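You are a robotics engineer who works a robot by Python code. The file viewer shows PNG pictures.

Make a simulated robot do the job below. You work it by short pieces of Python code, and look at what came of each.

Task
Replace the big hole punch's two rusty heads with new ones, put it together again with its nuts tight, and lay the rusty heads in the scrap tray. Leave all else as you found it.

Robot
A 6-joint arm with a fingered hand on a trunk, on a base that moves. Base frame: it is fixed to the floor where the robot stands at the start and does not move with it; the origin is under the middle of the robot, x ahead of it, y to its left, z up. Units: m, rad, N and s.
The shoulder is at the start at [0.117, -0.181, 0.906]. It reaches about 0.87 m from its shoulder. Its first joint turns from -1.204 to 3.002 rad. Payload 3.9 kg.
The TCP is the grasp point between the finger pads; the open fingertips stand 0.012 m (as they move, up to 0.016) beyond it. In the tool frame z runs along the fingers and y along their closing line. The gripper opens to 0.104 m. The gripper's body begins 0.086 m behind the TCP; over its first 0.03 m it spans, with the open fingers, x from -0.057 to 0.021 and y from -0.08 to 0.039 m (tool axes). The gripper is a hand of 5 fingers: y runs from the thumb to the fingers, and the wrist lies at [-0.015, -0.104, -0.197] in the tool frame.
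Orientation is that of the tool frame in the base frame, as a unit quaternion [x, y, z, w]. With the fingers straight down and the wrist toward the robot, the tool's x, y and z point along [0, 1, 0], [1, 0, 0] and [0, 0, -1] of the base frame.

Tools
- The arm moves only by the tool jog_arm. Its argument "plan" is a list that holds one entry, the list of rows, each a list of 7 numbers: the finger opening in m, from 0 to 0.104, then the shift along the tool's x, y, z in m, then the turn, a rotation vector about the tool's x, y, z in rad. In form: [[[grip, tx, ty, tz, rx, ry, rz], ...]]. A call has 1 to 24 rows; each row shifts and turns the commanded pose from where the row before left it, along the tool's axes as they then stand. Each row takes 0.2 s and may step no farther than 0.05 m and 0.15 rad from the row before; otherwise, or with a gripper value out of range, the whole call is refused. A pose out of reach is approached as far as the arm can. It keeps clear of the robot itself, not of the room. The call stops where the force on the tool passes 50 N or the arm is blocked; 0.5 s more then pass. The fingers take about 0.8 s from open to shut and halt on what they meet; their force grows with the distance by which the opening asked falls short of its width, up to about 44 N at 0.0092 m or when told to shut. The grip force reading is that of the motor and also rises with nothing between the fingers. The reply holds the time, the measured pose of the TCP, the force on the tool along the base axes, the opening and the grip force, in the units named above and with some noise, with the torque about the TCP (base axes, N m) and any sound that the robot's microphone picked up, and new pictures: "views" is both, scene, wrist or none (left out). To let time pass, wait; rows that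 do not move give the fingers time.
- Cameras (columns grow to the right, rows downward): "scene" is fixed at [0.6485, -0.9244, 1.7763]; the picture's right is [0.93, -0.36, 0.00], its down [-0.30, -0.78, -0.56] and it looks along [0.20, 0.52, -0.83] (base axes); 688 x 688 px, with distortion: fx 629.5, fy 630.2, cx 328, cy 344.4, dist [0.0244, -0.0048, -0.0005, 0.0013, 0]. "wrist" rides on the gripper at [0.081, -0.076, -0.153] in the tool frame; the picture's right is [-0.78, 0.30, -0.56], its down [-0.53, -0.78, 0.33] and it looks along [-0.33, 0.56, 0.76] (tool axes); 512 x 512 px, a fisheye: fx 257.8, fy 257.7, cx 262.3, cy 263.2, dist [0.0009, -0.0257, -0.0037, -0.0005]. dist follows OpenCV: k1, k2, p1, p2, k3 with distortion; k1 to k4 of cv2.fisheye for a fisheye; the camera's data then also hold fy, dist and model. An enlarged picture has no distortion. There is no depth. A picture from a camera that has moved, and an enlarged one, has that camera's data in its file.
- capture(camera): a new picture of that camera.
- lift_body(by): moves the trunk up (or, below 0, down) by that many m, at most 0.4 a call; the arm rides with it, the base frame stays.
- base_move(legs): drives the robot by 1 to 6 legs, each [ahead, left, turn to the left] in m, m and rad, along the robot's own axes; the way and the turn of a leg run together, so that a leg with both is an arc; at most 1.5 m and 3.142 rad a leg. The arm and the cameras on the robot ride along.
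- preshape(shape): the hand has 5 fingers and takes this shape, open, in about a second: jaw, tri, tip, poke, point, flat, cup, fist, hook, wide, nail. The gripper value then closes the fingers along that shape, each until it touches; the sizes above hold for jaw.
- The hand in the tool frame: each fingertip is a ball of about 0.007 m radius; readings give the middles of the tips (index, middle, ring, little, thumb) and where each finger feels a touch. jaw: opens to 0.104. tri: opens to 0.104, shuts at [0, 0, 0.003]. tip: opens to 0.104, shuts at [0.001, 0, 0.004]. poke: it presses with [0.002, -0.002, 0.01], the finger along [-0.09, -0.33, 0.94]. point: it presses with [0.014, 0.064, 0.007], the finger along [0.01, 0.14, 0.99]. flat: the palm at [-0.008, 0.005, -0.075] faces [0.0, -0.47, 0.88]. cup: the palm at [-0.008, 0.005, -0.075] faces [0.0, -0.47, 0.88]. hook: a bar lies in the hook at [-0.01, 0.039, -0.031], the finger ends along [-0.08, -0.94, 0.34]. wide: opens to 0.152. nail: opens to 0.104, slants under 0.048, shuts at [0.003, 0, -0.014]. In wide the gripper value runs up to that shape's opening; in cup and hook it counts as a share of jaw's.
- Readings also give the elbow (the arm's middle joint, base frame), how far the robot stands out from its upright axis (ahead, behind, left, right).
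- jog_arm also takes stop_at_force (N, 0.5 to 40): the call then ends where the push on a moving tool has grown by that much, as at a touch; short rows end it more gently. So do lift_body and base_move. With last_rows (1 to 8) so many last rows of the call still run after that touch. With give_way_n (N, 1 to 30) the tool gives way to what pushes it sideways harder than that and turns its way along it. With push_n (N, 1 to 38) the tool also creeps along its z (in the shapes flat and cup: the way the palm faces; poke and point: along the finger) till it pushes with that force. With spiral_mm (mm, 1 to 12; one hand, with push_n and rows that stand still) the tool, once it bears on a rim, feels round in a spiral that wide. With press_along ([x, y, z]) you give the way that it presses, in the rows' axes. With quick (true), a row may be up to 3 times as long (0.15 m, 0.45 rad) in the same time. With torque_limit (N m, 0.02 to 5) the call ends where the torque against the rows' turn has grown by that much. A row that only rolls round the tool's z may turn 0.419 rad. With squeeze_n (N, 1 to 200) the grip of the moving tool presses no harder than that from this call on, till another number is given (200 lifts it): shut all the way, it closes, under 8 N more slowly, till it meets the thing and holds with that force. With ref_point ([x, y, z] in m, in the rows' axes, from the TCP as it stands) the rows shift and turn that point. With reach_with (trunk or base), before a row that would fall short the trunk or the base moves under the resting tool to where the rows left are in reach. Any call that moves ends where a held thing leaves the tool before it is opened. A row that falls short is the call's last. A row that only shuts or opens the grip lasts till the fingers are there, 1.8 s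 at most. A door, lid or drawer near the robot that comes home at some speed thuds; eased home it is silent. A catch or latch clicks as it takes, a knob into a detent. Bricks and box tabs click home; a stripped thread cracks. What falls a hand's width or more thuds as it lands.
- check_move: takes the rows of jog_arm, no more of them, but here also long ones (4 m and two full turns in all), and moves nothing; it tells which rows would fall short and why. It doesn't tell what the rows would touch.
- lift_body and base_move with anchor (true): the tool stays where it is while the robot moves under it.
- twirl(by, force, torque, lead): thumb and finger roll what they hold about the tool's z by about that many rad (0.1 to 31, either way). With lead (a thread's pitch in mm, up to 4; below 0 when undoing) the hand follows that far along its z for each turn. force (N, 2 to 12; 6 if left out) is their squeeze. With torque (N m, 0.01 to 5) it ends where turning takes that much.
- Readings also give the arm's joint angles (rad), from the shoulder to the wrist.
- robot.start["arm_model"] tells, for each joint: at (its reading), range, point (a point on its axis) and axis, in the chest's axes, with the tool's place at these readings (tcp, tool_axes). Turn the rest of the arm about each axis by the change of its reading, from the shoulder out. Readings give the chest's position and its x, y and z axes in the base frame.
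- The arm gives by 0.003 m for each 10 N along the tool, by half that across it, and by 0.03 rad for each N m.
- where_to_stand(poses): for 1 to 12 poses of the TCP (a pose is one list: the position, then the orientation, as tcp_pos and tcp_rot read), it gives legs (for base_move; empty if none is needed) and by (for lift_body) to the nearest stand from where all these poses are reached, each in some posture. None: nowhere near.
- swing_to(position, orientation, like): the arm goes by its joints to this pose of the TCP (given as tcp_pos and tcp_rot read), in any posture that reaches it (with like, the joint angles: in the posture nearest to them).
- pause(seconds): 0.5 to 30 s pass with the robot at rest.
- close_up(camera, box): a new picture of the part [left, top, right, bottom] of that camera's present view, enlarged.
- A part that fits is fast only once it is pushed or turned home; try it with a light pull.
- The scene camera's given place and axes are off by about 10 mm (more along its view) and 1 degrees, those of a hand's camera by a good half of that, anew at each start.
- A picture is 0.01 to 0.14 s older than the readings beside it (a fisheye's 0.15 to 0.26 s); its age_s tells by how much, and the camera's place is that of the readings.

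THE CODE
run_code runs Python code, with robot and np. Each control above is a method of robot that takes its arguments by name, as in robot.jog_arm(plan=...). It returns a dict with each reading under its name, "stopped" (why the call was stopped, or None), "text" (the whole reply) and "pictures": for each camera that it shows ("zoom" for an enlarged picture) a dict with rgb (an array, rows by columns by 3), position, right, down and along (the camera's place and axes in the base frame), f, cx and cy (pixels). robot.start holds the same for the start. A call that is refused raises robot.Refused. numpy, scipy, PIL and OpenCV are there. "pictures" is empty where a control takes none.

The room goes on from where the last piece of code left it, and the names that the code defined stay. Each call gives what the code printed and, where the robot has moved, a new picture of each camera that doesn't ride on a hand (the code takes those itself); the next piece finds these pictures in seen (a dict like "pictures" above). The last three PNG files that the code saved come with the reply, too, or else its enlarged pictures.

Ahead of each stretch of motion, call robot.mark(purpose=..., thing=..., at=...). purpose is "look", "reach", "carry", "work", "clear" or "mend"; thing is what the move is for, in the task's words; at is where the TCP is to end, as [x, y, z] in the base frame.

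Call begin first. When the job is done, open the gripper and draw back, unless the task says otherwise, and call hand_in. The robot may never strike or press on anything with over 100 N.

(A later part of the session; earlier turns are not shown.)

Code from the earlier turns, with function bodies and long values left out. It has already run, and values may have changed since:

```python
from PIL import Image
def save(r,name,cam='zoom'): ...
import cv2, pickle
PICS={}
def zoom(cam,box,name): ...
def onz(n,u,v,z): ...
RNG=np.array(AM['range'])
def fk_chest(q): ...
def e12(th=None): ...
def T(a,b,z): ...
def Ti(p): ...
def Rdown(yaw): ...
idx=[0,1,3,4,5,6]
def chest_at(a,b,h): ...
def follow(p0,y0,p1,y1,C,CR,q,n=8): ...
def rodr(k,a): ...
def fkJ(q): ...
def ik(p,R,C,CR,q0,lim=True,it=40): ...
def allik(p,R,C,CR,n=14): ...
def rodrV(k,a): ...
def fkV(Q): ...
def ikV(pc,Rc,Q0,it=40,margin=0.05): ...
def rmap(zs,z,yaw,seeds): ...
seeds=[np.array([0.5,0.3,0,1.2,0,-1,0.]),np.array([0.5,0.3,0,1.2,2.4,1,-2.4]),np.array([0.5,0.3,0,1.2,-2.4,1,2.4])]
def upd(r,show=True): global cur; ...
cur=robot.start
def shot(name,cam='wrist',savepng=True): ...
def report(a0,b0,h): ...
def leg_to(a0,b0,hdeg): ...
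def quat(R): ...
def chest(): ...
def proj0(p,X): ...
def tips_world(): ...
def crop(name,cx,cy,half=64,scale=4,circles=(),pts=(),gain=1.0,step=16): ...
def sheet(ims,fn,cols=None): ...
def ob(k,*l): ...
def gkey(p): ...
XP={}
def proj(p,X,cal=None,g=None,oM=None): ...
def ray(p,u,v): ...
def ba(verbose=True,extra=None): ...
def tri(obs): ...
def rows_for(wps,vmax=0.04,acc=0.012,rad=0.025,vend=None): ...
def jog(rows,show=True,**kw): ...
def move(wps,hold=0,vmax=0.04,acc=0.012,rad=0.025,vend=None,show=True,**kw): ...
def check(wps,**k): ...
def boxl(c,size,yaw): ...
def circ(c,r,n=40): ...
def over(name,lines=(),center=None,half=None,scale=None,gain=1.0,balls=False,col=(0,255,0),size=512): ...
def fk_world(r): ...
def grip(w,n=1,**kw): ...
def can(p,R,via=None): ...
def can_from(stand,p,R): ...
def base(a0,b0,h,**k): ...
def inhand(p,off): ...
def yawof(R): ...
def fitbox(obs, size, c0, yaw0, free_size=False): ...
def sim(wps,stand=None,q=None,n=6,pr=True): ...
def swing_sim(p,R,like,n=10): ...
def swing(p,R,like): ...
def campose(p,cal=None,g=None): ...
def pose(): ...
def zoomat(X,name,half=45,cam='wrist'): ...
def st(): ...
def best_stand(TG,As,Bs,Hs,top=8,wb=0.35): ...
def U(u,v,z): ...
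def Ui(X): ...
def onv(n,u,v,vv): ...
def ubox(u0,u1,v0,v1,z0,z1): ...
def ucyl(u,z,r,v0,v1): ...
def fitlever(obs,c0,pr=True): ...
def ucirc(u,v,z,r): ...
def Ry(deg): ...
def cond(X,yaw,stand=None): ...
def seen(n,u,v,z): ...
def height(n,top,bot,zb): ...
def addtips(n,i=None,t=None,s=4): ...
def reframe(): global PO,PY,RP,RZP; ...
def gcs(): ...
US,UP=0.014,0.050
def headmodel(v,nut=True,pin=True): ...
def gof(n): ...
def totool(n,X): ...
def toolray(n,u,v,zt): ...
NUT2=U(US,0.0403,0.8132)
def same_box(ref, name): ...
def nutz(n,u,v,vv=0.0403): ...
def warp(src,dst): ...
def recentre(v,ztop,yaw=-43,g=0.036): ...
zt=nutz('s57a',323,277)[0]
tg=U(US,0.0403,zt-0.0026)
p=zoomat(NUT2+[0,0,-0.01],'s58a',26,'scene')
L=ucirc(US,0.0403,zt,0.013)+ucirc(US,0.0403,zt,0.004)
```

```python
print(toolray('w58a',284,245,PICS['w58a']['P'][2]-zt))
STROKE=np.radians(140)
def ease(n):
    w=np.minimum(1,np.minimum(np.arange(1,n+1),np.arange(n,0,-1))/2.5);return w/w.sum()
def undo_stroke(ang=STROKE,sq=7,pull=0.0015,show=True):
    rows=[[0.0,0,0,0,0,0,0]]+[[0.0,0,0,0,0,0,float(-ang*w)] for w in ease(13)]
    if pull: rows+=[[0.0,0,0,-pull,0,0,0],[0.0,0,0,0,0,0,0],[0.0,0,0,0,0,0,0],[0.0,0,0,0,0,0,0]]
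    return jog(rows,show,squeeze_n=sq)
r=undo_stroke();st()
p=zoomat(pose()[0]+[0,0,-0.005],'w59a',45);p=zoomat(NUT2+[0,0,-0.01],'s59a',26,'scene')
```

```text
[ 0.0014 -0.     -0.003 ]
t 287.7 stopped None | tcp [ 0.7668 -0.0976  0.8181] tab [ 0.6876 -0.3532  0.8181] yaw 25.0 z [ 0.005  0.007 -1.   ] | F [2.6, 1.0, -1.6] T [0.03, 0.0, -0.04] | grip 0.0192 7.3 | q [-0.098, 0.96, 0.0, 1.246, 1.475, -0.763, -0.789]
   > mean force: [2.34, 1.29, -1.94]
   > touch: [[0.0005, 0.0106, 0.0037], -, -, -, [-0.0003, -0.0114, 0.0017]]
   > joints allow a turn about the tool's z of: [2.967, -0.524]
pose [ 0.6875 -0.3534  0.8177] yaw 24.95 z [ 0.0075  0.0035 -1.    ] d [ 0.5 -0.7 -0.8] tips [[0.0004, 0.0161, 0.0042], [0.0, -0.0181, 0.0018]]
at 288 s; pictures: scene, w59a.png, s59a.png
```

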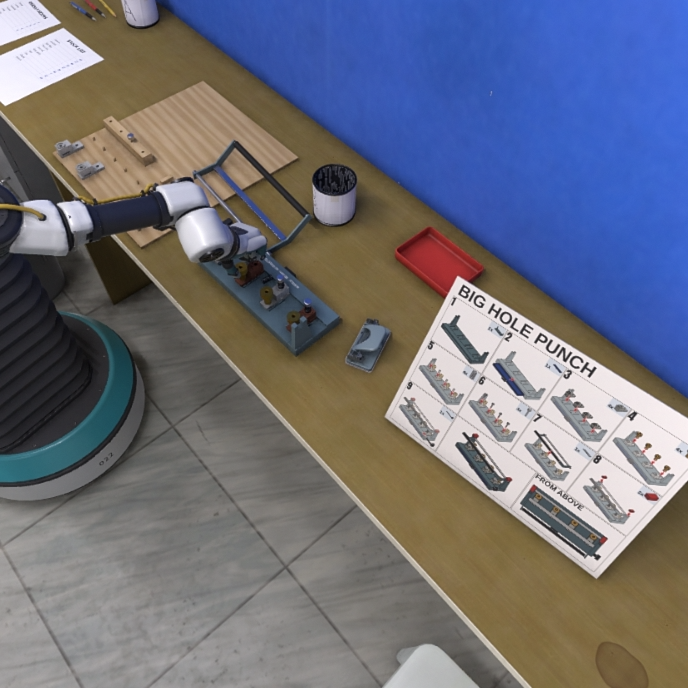

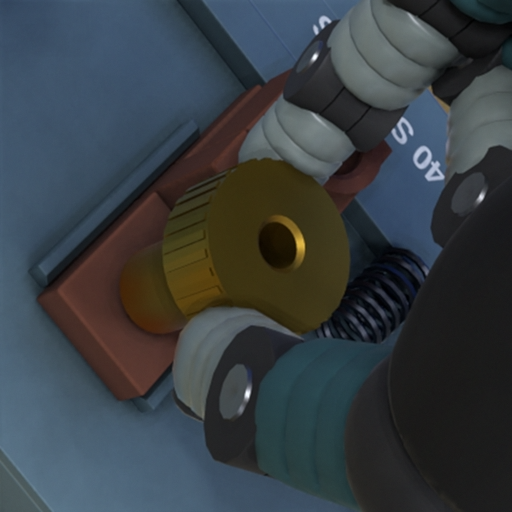

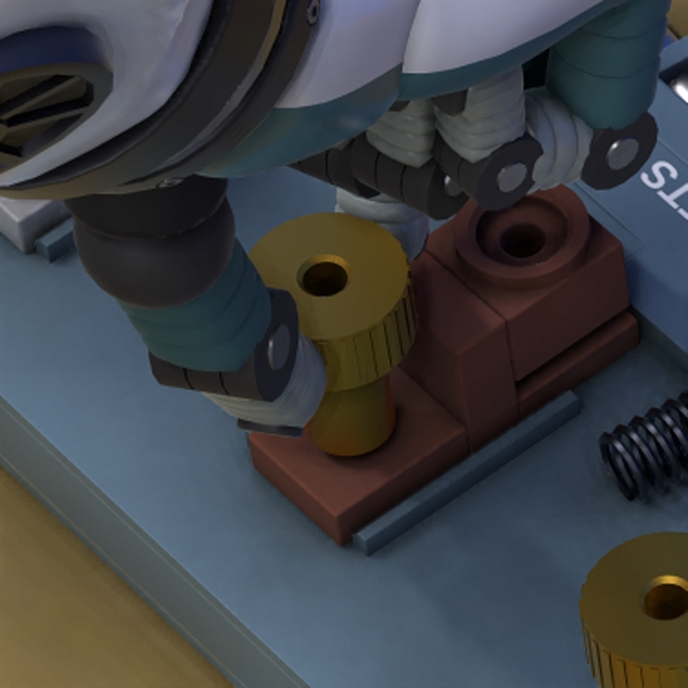

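```python
def back_stroke(ang=STROKE,dz=0.0,g=0.038,sign=1):
    return jog([[g,0,0,float(dz),0,0,0]]+[[g,0,0,0,0,0,float(sign*ang*w)] for w in ease(8)],False)
def bore_track(name,ref=('s59a',323,275),X=None):
    p=zoomat(NUT2+[0,0,-0.01] if X is None else X,name,26,'scene');n,u,v=ref
    g=lambda a:cv2.cvtColor(a,cv2.COLOR_RGB2GRAY).astype(np.float32)
    tp=g(PICS[n]['rgb'])[v-24:v+25,u-30:u+31];m=cv2.matchTemplate(g(p['rgb'])[v-110:v+70,u-70:u+70],tp,cv2.TM_CCOEFF_NORMED);_,mx,_,l=cv2.minMaxLoc(m)
    return l[0]+u-70+30,l[1]+v-110+24,round(mx,2)
lastpull=0.0015
for i in range(8):
    back_stroke(dz=lastpull-0.00039);lastpull=0.002
    r=undo_stroke(pull=lastpull,show=False)
    u,v,mx=bore_track('s60a');print(i,r['clock'],r['stopped'],r['mean force'],r['grip_width'],Ti(pose()[0]),(u,v,mx),nutz('s60a',u,v),[l for l in r['text'].split('\n') if 'heard' in l or 'reach' in l])
    if r['mean force'][2]>-1.15 or r['stopped']: break
p=zoomat(pose()[0]+[0,0,-0.005],'w60a',45)
```

```text
0 295.0 None [1.83, 0.53, -2.21] 0.0227 [ 0.6856 -0.3546  0.8166] (323, 273, 0.99) (np.float64(0.8197), np.float64(0.0002)) []
1 302.1 None [0.8, -0.78, -1.17] 0.0177 [ 0.6849 -0.3547  0.8186] (323, 271, 0.98) (np.float64(0.82015), np.float64(0.0002)) []
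2 309.9 None [0.98, 0.83, -0.54] 0.0181 [ 0.6862 -0.3531  0.8194] (314, 265, 0.98) (np.float64(0.82181), np.float64(0.0013)) []
at 310 s; pictures: scene, s60a.png, w60a.png
```

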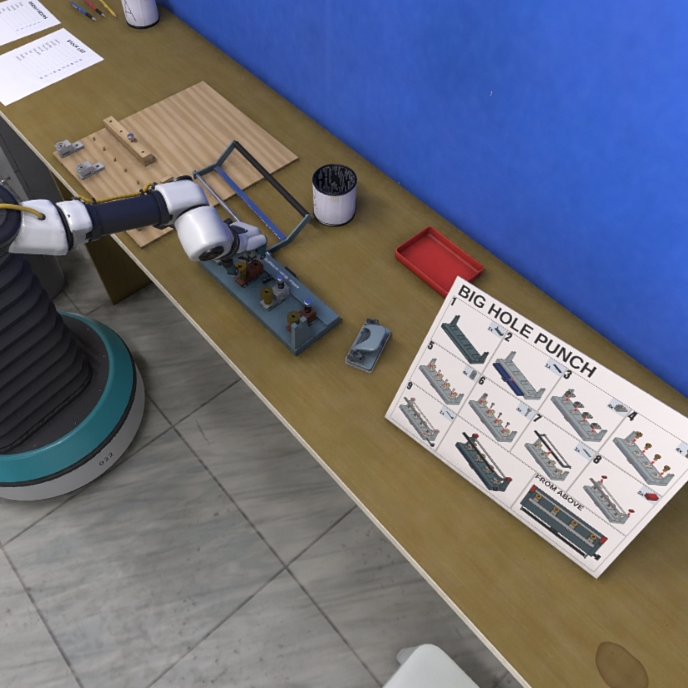

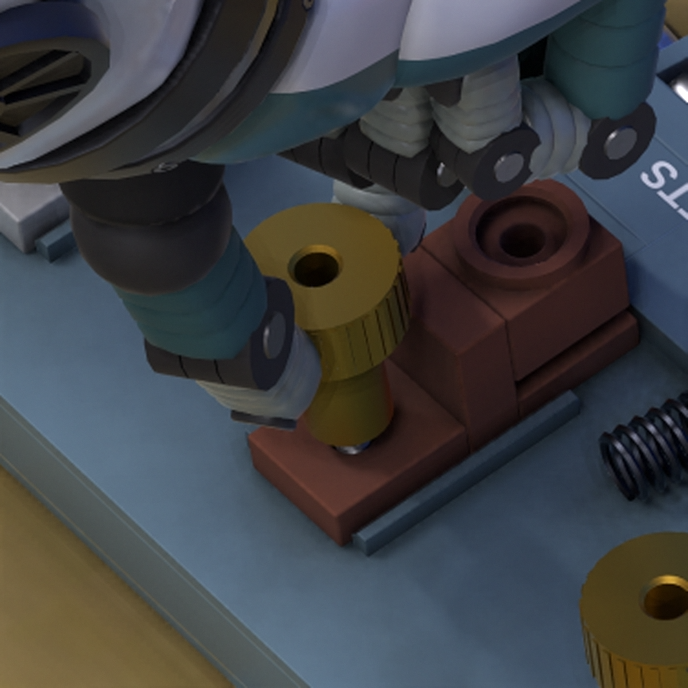

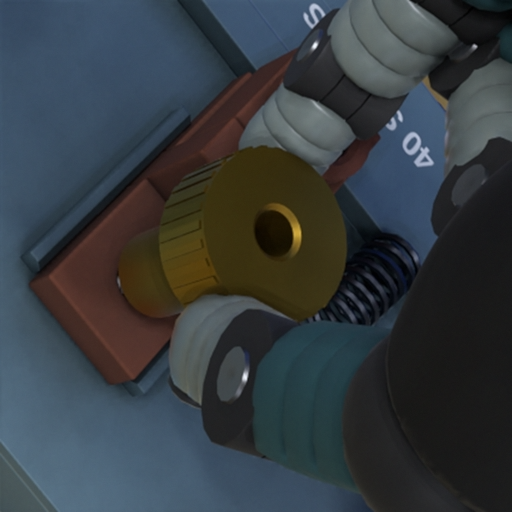

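```python
P6=XP['peg6'].copy()
robot.mark(purpose='carry',thing="the first rusty head's nut",at=[float(x) for x in P6+[0,0,0.024]])
p0,R0=pose();NUTFREE=(p0,R0)
r=move([(p0+T(0.0005,0.0004,0.022),)],vmax=0.006,acc=0.003,vend=0.004,hold=2);st()
p=zoomat(pose()[0]+[0,0,-0.02],'w61a',50);p=zoomat(NUT2+[0,0,-0.005],'s61a',26,'scene')
```

```text
t 311.4 stopped None | tcp [ 0.7658 -0.0975  0.8412] tab [ 0.6866 -0.3528  0.8412] yaw 24.8 z [ 0.003  0.003 -1.   ] | F [0.3, -0.5, -0.8] T [0.01, 0.0, 0.01] | grip 0.0182 6.5 | q [-0.164, 1.035, 0.0, 1.339, 1.491, -0.737, -0.693]
   > mean force: [-0.05, 0.02, -0.64]
   > touch: [[0.0003, 0.0112, 0.004], -, -, -, [0.0014, -0.0122, 0.0031]]
   > joints allow a turn about the tool's z of: [3.142, -0.698]
pose [ 0.6869 -0.3526  0.8413] yaw 24.76 z [ 0.0041  0.0002 -1.    ] d [-0.2  0.7 -0.1] tips [[0.0007, 0.0152, 0.0036], [0.0008, -0.0184, 0.0035]]
at 311 s; pictures: scene, w61a.png, s61a.png
```

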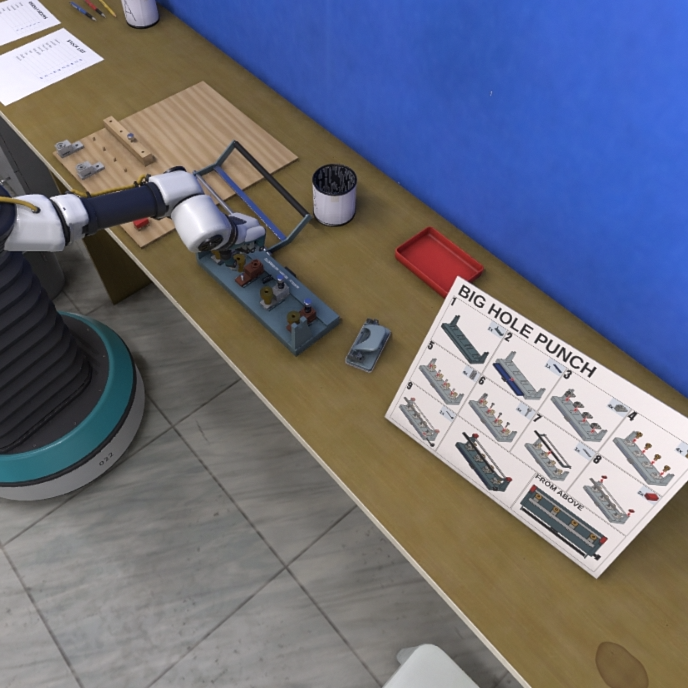

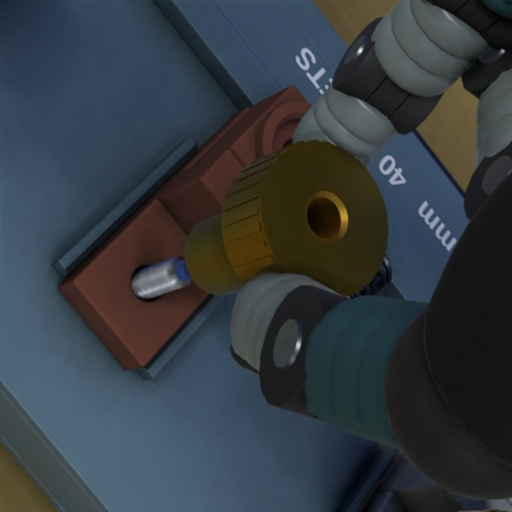

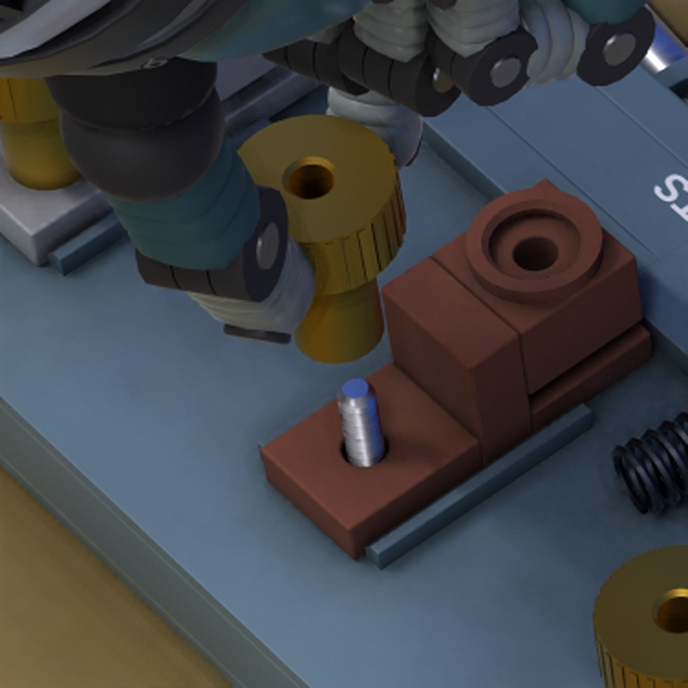

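```python
Xs,e=tri([('w61a',184,269),('s61a',355,388)]);print('stud',Ui(Xs),e,nutz('s61a',355,388))
Xb,e=tri([('w61a',216,256),('s61a',339,329)]);Xt,e2=tri([('w61a',327,216),('s61a',310,179)]);print(totool('w61a',Xb),totool('w61a',Xt),e,e2)
NB=totool('w61a',Xb);R6=Ry(35)
p0,R0=pose();tg=P6+[0,0,0.008]-R6@NB
wp=[(np.r_[p0[:2],0.892],Ry(20)),(T(0.68,-0.15,0.892),Ry(25)),(tg+[0,0,0.03],R6),(tg,R6)]
sim(wp);check(wp)
```

```text
stud [0.0144 0.0408 0.7959] [0.0005, 0.0005] (np.float64(0.79608), np.float64(0.0002))
[ 0.001  -0.0017  0.0319] [ 0.0009 -0.0018 -0.0025] [0.0003, 0.0003] [0.0005, 0.0005]
[ 0.687 -0.353  0.892] [-0.33  1.22  1.51  1.49 -0.6  -0.4 ] minsv 0.042 body 0.99
[ 0.68  -0.15   0.892] [-0.21  0.73  1.95  0.72 -1.   -0.01] minsv 0.042 body 0.65
[0.681 0.001 0.839] [-0.03  0.12  1.85  0.37 -1.22 -0.42] minsv 0.075 body 0.11
[0.681 0.001 0.809] [-0.03  0.11  1.75  0.38 -1.13 -0.46] minsv 0.092 body 0.10
14 every row is in reach
fingertips at the last pose, as now bent (base frame): [[0.647, 0.244, 0.805], [0.643, 0.224, 0.867], [0.656, 0.213, 0.874], [0.665, 0.205, 0.879], [0.628, 0.217, 0.807]]
at 311 s; pictures: scene
```

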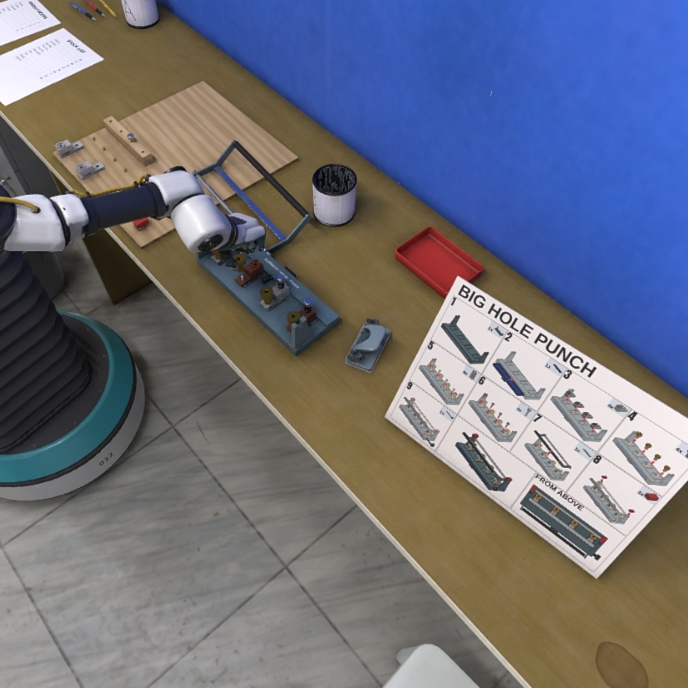

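```python
P7=XP['peg7'].copy();R7=Ry(15)
robot.mark(purpose='carry',thing="the first rusty head's nut",at=[float(x) for x in P7+[0,0,0.024]])
tg=P7+[0,0,0.008]-R7@NB
wp=[(np.r_[p0[:2],0.892],Ry(15)),(T(0.68,-0.16,0.892),R7),(tg+[0,0,0.03],R7),(tg,R7)]
sim(wp)
r=move(wp,hold=2,vend=0.006);st()
p=zoomat(P7+[0,0,0.018],'w62a',50);p=zoomat(P7+[0,0,0.015],'s62a',26,'scene')
```

```text
[ 0.687 -0.353  0.892] [-0.38  1.22  1.55  1.36 -0.55 -0.2 ] minsv 0.039 body 0.98
[ 0.68  -0.16   0.892] [-0.23  0.71  1.97  0.57 -1.01  0.19] minsv 0.039 body 0.61
[ 0.681 -0.049  0.838] [-0.1   0.17  1.86  0.2  -1.12 -0.04] minsv 0.076 body 0.13
[ 0.681 -0.049  0.808] [-0.1   0.15  1.77  0.19 -1.03 -0.07] minsv 0.092 body 0.11
t 315.3 stopped None | tcp [0.6558 0.1847 0.8096] tab [ 0.6795 -0.05    0.8096] yaw 15.1 z [-0.003 -0.001 -1.   ] | F [-0.1, -0.2, -1.0] T [-0.02, -0.02, 0.03] | grip 0.0182 7.0 | q [-0.108, 0.162, 0.0, 1.796, 0.201, -1.04, -0.063]
   > mean force: [-0.06, 0.03, -0.41]
   > touch: [[0.0007, 0.0105, 0.0041], -, -, -, [0.0012, -0.0133, 0.0034]]
   > joints allow a turn about the tool's z of: [0.349, -2.094]
pose [ 0.6799 -0.0496  0.8093] yaw 15.13 z [-0.0031  0.0005 -1.    ] d [ 0.6  1.2 -1.1] tips [[0.0007, 0.0152, 0.0036], [0.0008, -0.0184, 0.0035]]
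at 315 s; pictures: scene, w62a.png, s62a.png
```

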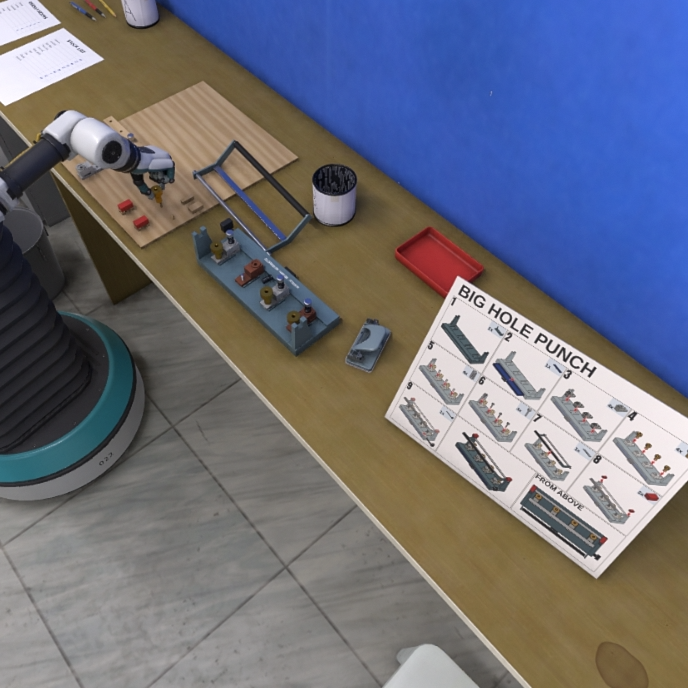

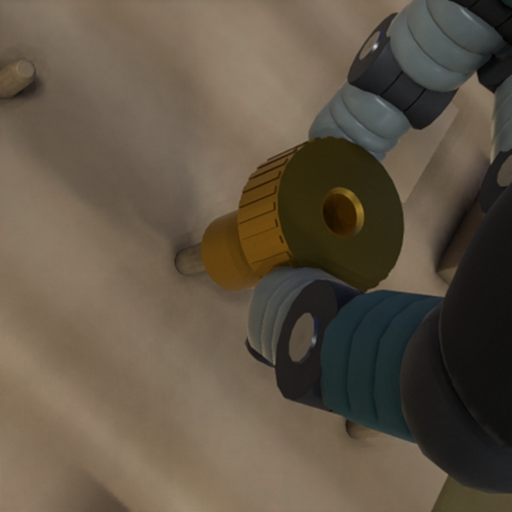

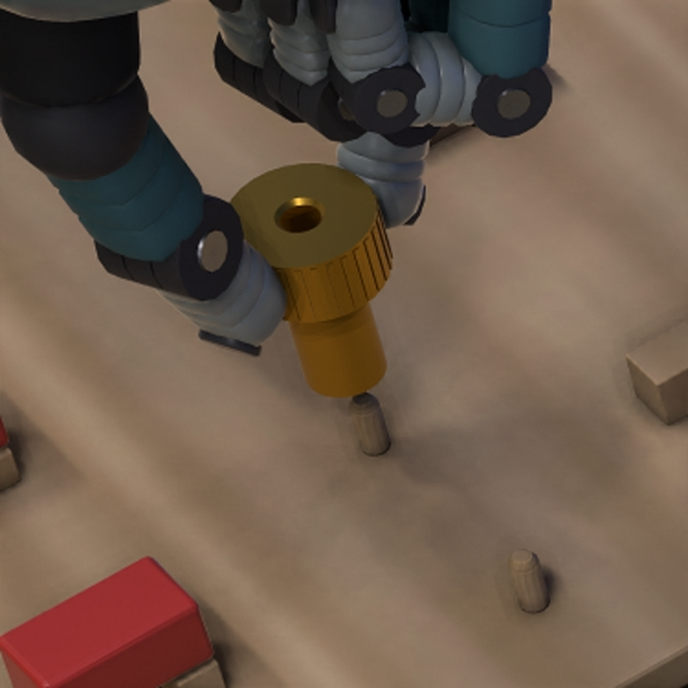

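```python
Xp,e=tri([('w62a',187.5,261.5),('s62a',375,444)]);Xb,e2=tri([('w62a',232,253),('s62a',347,370)]);Xt,e3=tri([('w62a',344,211),('s62a',299,215)])
print(Ti(Xp),e,Ti(Xb),e2,Ti(Xt),e3,totool('w62a',Xb),totool('w62a',Xt))
L=circ(Xp,0.0025)+circ(Xp+[0,0,0.011],0.0016)+circ(Xb,0.0068)
sheet([over('w62a',L,center=(225,250),half=66,scale=5,gain=1.5),over('s62a',L,center=(355,400),half=66,scale=5,gain=1.2)],'a.png',2)
```

```text
[ 0.6789 -0.0488  0.7598] [0.0004, 0.0004] [ 0.6776 -0.0493  0.7777] [0.0001, 0.0001] [ 0.6778 -0.0492  0.8124] [0.0004, 0.0004] [ 0.0008 -0.0021  0.0316] [ 0.0009 -0.0019 -0.0031]
at 315 s; pictures: a.png
```

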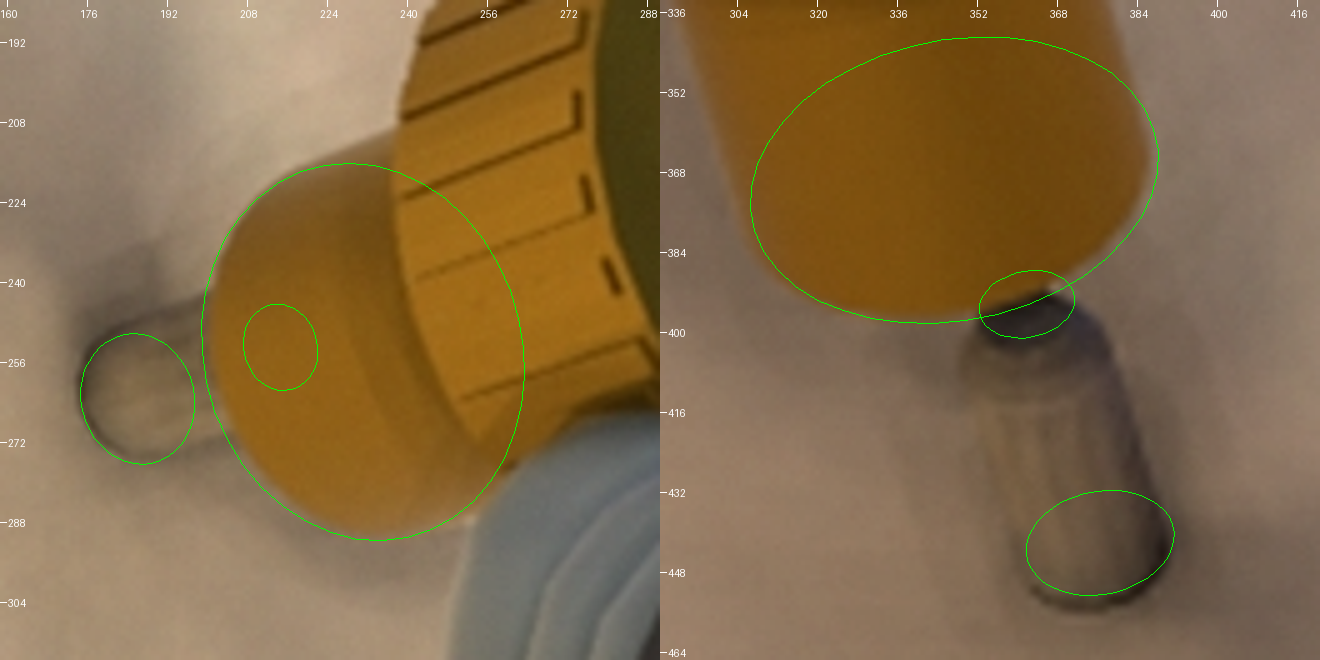

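```python
p0,R0=pose();d=T(0.0013,0.0003,0)
r=move([(p0+d+[0,0,-0.004],R0),(p0+d+[0,0,-0.022],R0)],vmax=0.004,acc=0.003,vend=0.002,rad=0.002,stop_at_force=2.5);st()
depth=p0[2]-pose()[0][2];print(depth)
if depth>0.0155:
    NUTPEG7=pose()
    robot.mark(purpose='clear',thing="the first rusty head's nut",at=[float(x) for x in NUTPEG7[0]+[0,0,0.04]])
    r=grip(0.038)
p=zoomat(P7+[0,0,0.012],'w63a',50);p=zoomat(P7+[0,0,0.015],'s63a',26,'scene')
```

```text
t 317.4 stopped stopped in row 7: the force on the tool changed by as much as was asked; the commanded pose now lies on the row's line, as far along as the tool got | tcp [0.6563 0.186  0.79  ] tab [ 0.6804 -0.049   0.79  ] yaw 15.1 z [-0.003 -0.001 -1.   ] | F [0.5, 0.7, 0.6] T [0.04, -0.02, -0.05] | grip 0.0195 7.1 | q [-0.103, 0.152, 0.0, 1.73, 0.199, -0.981, -0.08]
   > touch: [[-0.0003, 0.0102, 0.0038], -, -, -, [0.0011, -0.0136, 0.002]]
   > joints allow a turn about the tool's z of: [0.349, -2.793]
   > stopped in row 7: the force on the tool changed by as much as was asked; the commanded pose now lies on the row's line, as far along as the tool got
pose [ 0.6803 -0.0483  0.7897] yaw 15.11 z [-0.004  0.002 -1.   ] d [ 1.7  0.7 -0.1] tips [[0.0007, 0.0152, 0.0036], [0.0002, -0.0182, 0.0018]]
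0.019591164932196037
t 318.8 stopped None | tcp [0.6574 0.1856 0.7896] tab [ 0.6813 -0.0497  0.7896] yaw 15.1 z [-0.003 -0.001 -1.   ] | F [0.0, 0.7, -0.4] T [0.04, -0.01, 0.0] | grip 0.0385 0.1 | q [-0.101, 0.152, 0.0, 1.726, 0.199, -0.979, -0.08]
   > mean force: [-0.03, 0.2, 0.33]
   > joints allow a turn about the tool's z of: [0.349, -2.793]
at 319 s; pictures: scene, w63a.png, s63a.png
```

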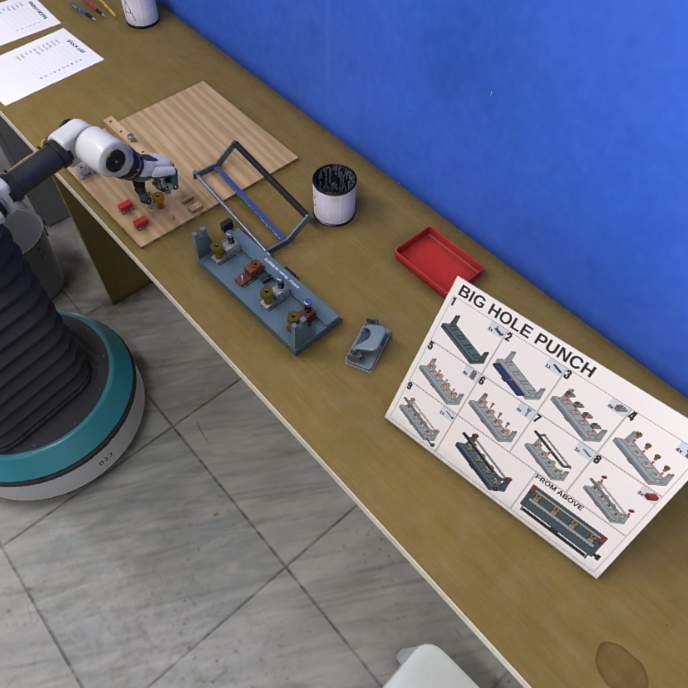

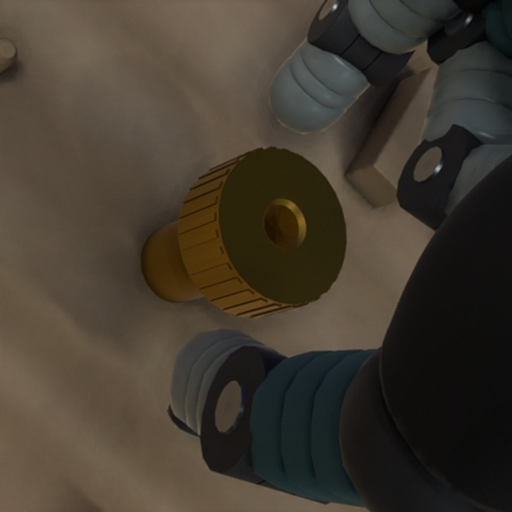

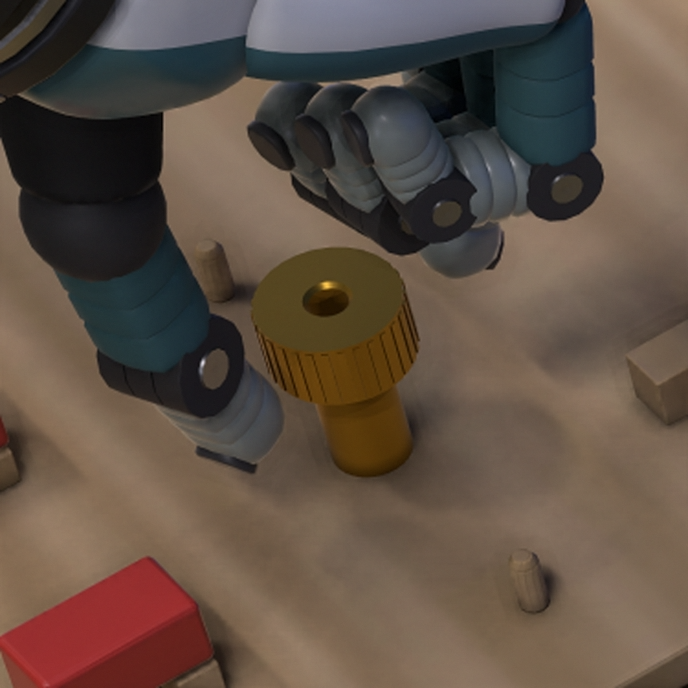

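```python
def tri_tool(obs):
    A=np.zeros((3,3));b=np.zeros(3);rs=[]
    for n,u,v in obs:
        p=PICS[n];o,d=ray(n,u,v);o=p['R'].T@(o-p['P']-(gof(n) if p['cam']=='wrist' else 0));d=p['R'].T@d;M=np.eye(3)-np.outer(d,d);A+=M;b+=M@o;rs.append((o,M))
    X=np.linalg.solve(A,b);return X.round(4),[round(float(np.linalg.norm(M@(X-o))),4) for o,M in rs]
def tool_on(n,u,v,axis,val):
    p=PICS[n];o,d=ray(n,u,v);o=p['R'].T@(o-p['P']);d=p['R'].T@d;return (o+d*(val-o[axis])/d[axis]).round(4)
print('little DIP',tri_tool([('s63a',447,212),('s51a',207,268)]),'PIP',tri_tool([('s63a',566,186),('s51a',333,328)]))
print('thumb IP',tri_tool([('s63a',213,368),('s51a',67,205)]))
for x in (-0.035,-0.037):print('ring PIP',tool_on('s51a',428,299,0,x))
for x in (-0.018,-0.02):print('mid PIP',tool_on('s51a',508,231,0,x))
for x in (-0.002,0.0):print('mid DIP',tool_on('w63a',428,162,0,x),tool_on('w51a',492,165,0,x))
print('index DIP',tool_on('w63a',330,12,0,0.009))
print(cur['fingertips'])
sheet([crop('s51a',380,200,250,2,gain=1.5,step=64),crop('s58a',250,250,250,2,gain=1.5,step=64)],'a.png')
```

```text
little DIP (array([-0.0408, -0.005 , -0.0452]), [0.001, 0.001]) PIP (array([-0.0484,  0.0133, -0.0413]), [0.0005, 0.0005])
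thumb IP (array([-0.0068, -0.0339, -0.0167]), [0.0, 0.0])
ring PIP [-0.035   0.0241 -0.0317]
ring PIP [-0.037   0.0246 -0.0341]
mid PIP [-0.018   0.0331 -0.0273]
mid PIP [-0.02    0.0336 -0.0296]
mid DIP [-0.002   0.003  -0.0322] [-0.002   0.0048 -0.0284]
mid DIP [ 0.     0.001 -0.035] [ 0.      0.0028 -0.0312]
index DIP [ 0.009   0.0326 -0.0105]
[[0.0, 0.0271, 0.0039], [-0.0093, -0.0048, -0.0488], [-0.0256, -0.0072, -0.0572], [-0.0373, -0.0089, -0.0656], [0.0006, -0.0268, 0.0032]]
at 319 s; pictures: a.png
```

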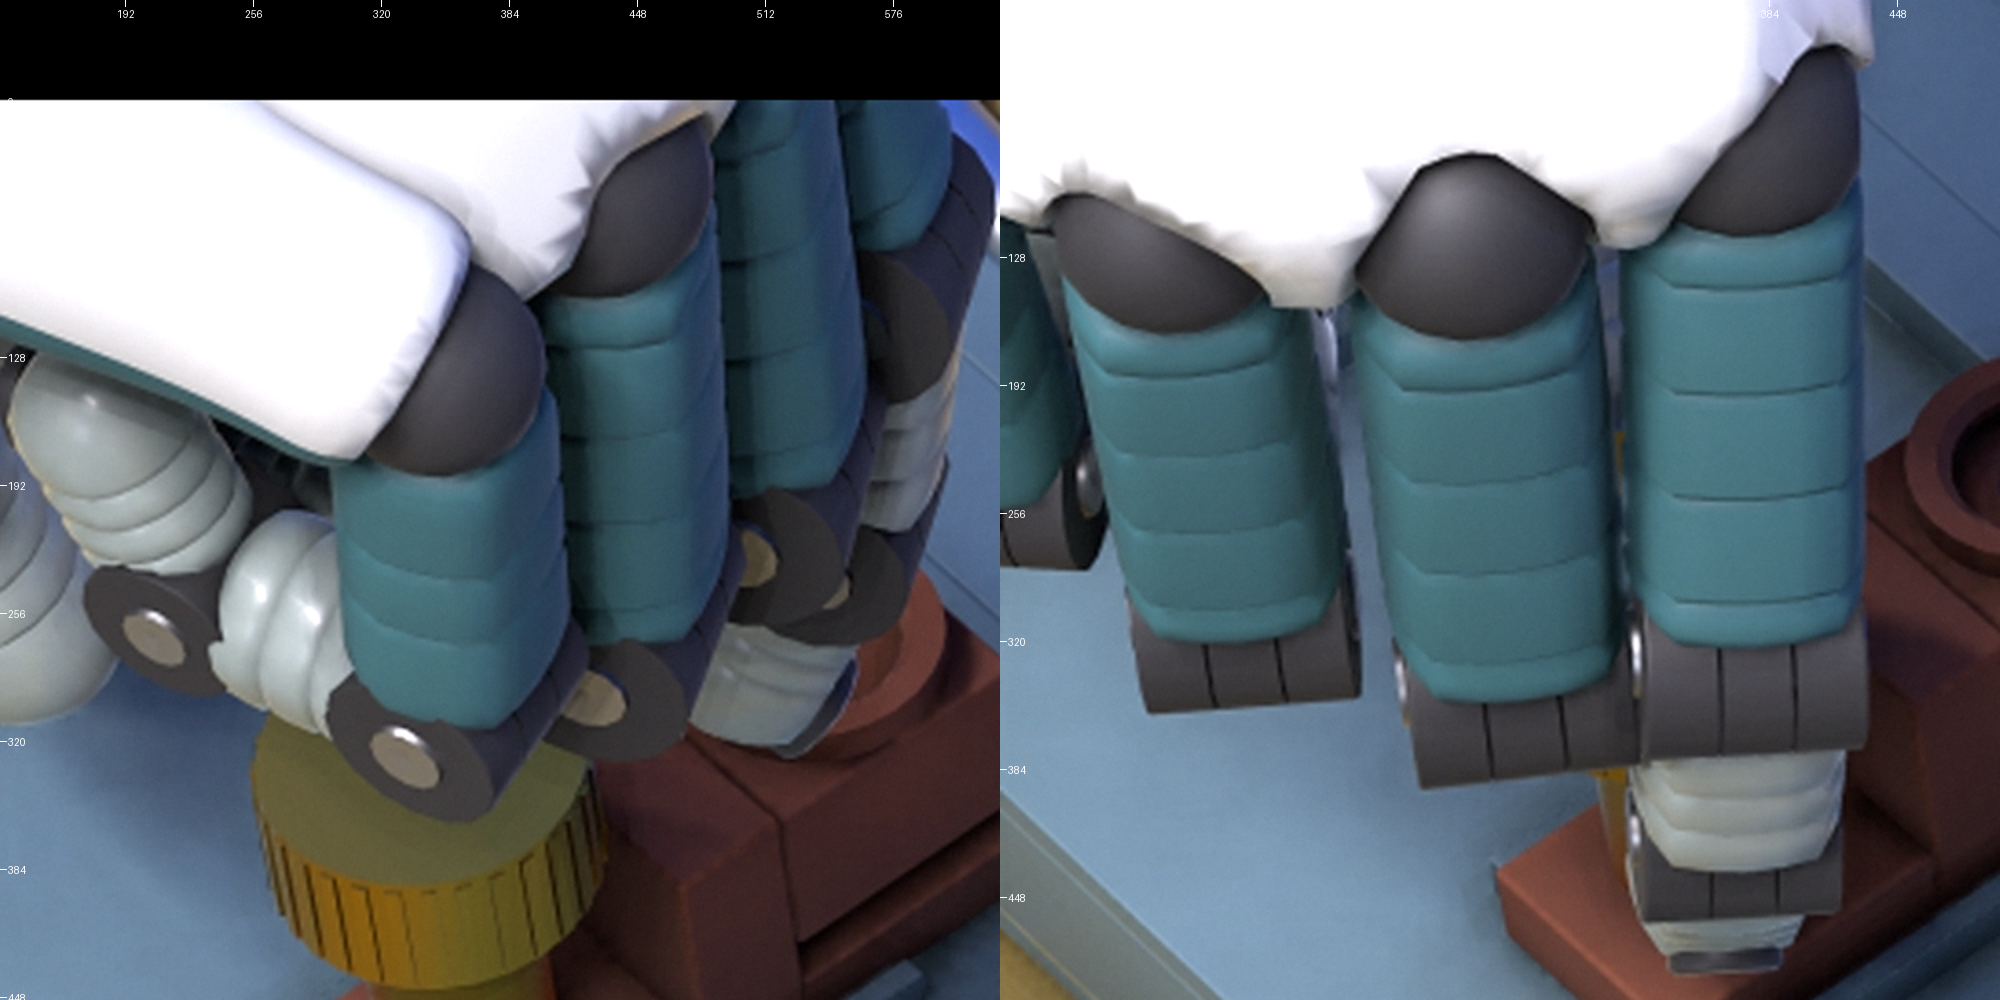

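```python
st()
print(cur['text'])
```

```text
save (r, name, cam='zoom')
zoom (cam, box, name)
ray (p, u, v)
tri (obs)
onz (n, u, v, z)
fk_chest (q)
st ()
e12 (th=None)
T (a, b, z)
Ti (p)
Rdown (yaw)
ik (p, R, C, CR, q0, lim=True, it=40)
chest_at (a, b, h)
follow (p0, y0, p1, y1, C, CR, q, n=8)
rodr (k, a)
fkJ (q)
allik (p, R, C, CR, n=14)
rodrV (k, a)
fkV (Q)
ikV (pc, Rc, Q0, it=40, margin=0.05)
rmap (zs, z, yaw, seeds)
upd (r, show=True)
shot (name, cam='wrist', savepng=True)
report (a0, b0, h)
leg_to (a0, b0, hdeg)
quat (R)
chest ()
proj0 (p, X)
pose ()
tips_world ()
crop (name, cx, cy, half=64, scale=4, circles=(), pts=(), gain=1.0, step=16)
sheet (ims, fn, cols=None)
ob (k, *l)
gkey (p)
campose (p, cal=None, g=None)
proj (p, X, cal=None, g=None, oM=None)
ba (verbose=True, extra=None)
rows_for (wps, vmax=0.04, acc=0.012, rad=0.025, vend=None)
jog (rows, show=True, **kw)
check (wps, **k)
zoomat (X, name, half=45, cam='wrist')
boxl (c, size, yaw)
circ (c, r, n=40)
over (name, lines=(), center=None, half=None, scale=None, gain=1.0, balls=False, col=(0, 255, 0), size=512)
fk_world (r)
grip (w, n=1, **kw)
can (p, R, via=None)
can_from (stand, p, R)
base (a0, b0, h, **k)
inhand (p, off)
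yawof (R)
fitbox (obs, size, c0, yaw0, free_size=False)
sim (wps, stand=None, q=None, n=6, pr=True)
swing_sim (p, R, like, n=10)
swing (p, R, like)
gcs ()
_pose_raw ()
best_stand (TG, As, Bs, Hs, top=8, wb=0.35)
U (u, v, z)
Ui (X)
onv (n, u, v, vv)
ubox (u0, u1, v0, v1, z0, z1)
ucyl (u, z, r, v0, v1)
fitlever (obs, c0, pr=True)
ucirc (u, v, z, r)
headmodel (v, nut=True, pin=True)
Ry (deg)
cond (X, yaw, stand=None)
totool (n, X)
height (n, top, bot, zb)
addtips (n, i=None, t=None, s=4)
reframe ()
gof (n)
toolray (n, u, v, zt)
same_box (ref, name)
nutz (n, u, v, vv=0.0403)
warp (src, dst)
recentre (v, ztop, yaw=-43, g=0.036)
ease (n)
undo_stroke (ang=np.float64(2.443460952792061), sq=7, pull=0.0015, show=True)
back_stroke (ang=np.float64(2.443460952792061), dz=0.0, g=0.038, sign=1)
bore_track (name, ref=('s59a', 323, 275), X=None)
tri_tool (obs)
tool_on (n, u, v, axis, val)
pose [ 0.681  -0.0489  0.7893] yaw 15.11 z [-0.004   0.0017 -1.    ] d [2.2 0.8 0.3] tips [[0.0, 0.0271, 0.0039], [0.0006, -0.0268, 0.0032]]
clock: 318.8
tcp_pos: [0.6574, 0.1856, 0.7896]
tcp_rot: [0.461, 0.887, -0.001, -0.001]
force: [0.0, 0.7, -0.4]
mean force: [-0.03, 0.2, 0.33]
ft_torque: [0.04, -0.01, 0.0]
grip_width: 0.0385
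grip_force: 0.1
shape: tip
fingertips: [[0.0, 0.0271, 0.0039], [-0.0093, -0.0048, -0.0488], [-0.0256, -0.0072, -0.0572], [-0.0373, -0.0089, -0.0656], [0.0006, -0.0268, 0.0032]]
joint angles: [-0.101, 0.152, 0.0, 1.726, 0.199, -0.979, -0.08]
elbow: [0.2837, 0.0132, 1.0044]
joints allow a turn about the tool's z of: [0.349, -2.793]
trunk travel left (down, up): [-0.437, 0.021]
robot x, y, heading: [0.168, 0.213, 0.519]
stands out: [0.464, 0.312, 0.284, 0.329]
chest position: [0.1394, 0.1939, 1.3338]
chest axes: [[0.8667, 0.4989, -0.0016], [-0.4989, 0.8667, 0.0024], [0.0026, -0.0013, 1.0]]
at 319 s; pictures: none, as the robot has not moved
```

```python
r=robot.capture(camera='scene');Image.fromarray(r['pictures']['scene']['rgb']).save('ov.png')
zoomat(U(0.03,-0.04,0.79),'s100a',half=80,cam='scene')
zoomat(T(0.64,0.15,0.77),'s100b',half=70,cam='scene')
print(sorted(XP.keys()))
print(len(PICS),list(PICS.keys())[-40:])
```

```text
['barLf', 'barLn', 'barRf', 'barRn', 'basefl', 'bfl2', 'blk2', 'bnl', 'bnr', 'board_nr', 'bore2', 'cL1', 'cL2', 'cL3', 'cL4', 'cR1', 'cR2', 'cR3', 'cR4', 'capL', 'capR', 'fLf', 'fLn', 'fRf', 'fRn', 'handleL', 'handleR', 'hole2', 'hole3', 'hole4', 'nut1', 'nut2', 'nut3', 'nut4', 'peg2', 'peg3', 'peg4', 'peg5', 'peg6', 'peg7', 'peg8', 'pin1', 'pin2', 'pin3', 'rAf', 'rAn', 'rB1', 'rB2', 'rBf', 'rBn', 'rail2f', 'ring2', 't1a', 't2a', 't2b', 'upl', 'upl2']
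149 ['w42b', 'w43a', 's43a', 'w44a', 's44a', 'w45a', 'w45b', 'w46a', 'w47a', 'w48a', 's48a', 'w49a', 's49a', 's50a', 'w51a', 's51a', 'w52a', 'w53a', 'w54a', 's54a', 'tmp', 'w55a', 's55a', 'w56a', 'w57a', 's57a', 'w58a', 's58a', 'w59a', 's59a', 's60a', 'w60a', 'w61a', 's61a', 'w62a', 's62a', 'w63a', 's63a', 's100a', 's100b']
at 319 s; pictures: ov.png, s100a.png, s100b.png
```

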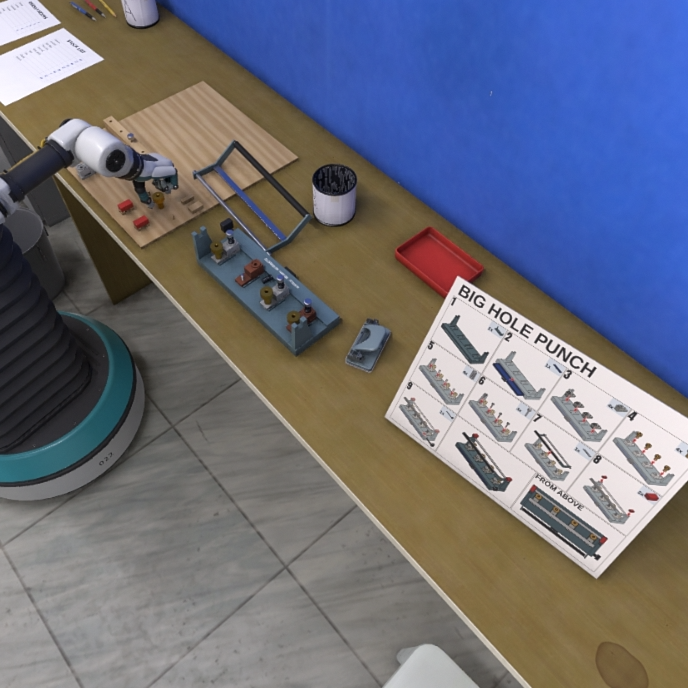

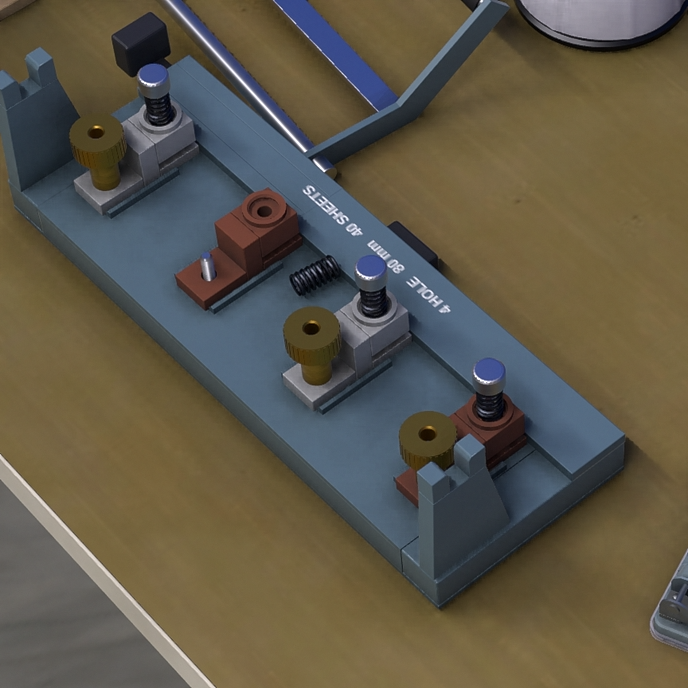

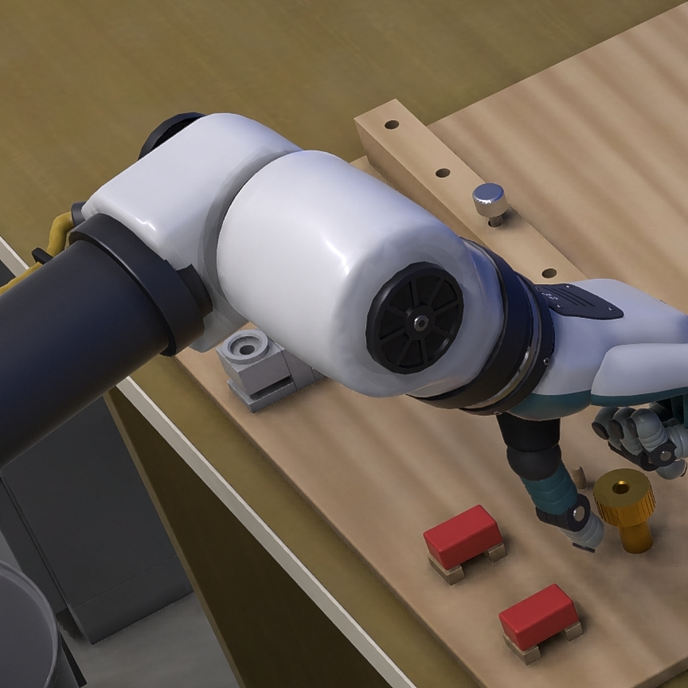

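```python
print(idx,seeds[0],RNG)
r=robot.capture(camera='wrist');Image.fromarray(r['pictures']['wrist']['rgb']).resize((1024,1024),Image.BICUBIC).save('ov.png')
zoomat(U(0.03,-0.125,0.80),'s100c',half=35,cam='scene')
```

```text
[0, 1, 3, 4, 5, 6] [ 0.5  0.3  0.   1.2  0.  -1.   0. ] [[-1.1519  2.9671]
 [-0.4014  2.5656]
 [ 0.      0.    ]
 [ 0.0349  2.5133]
 [-2.8623  2.8623]
 [-2.0071  2.0071]
 [-3.002   3.002 ]]
at 319 s; pictures: ov.png, s100c.png
```

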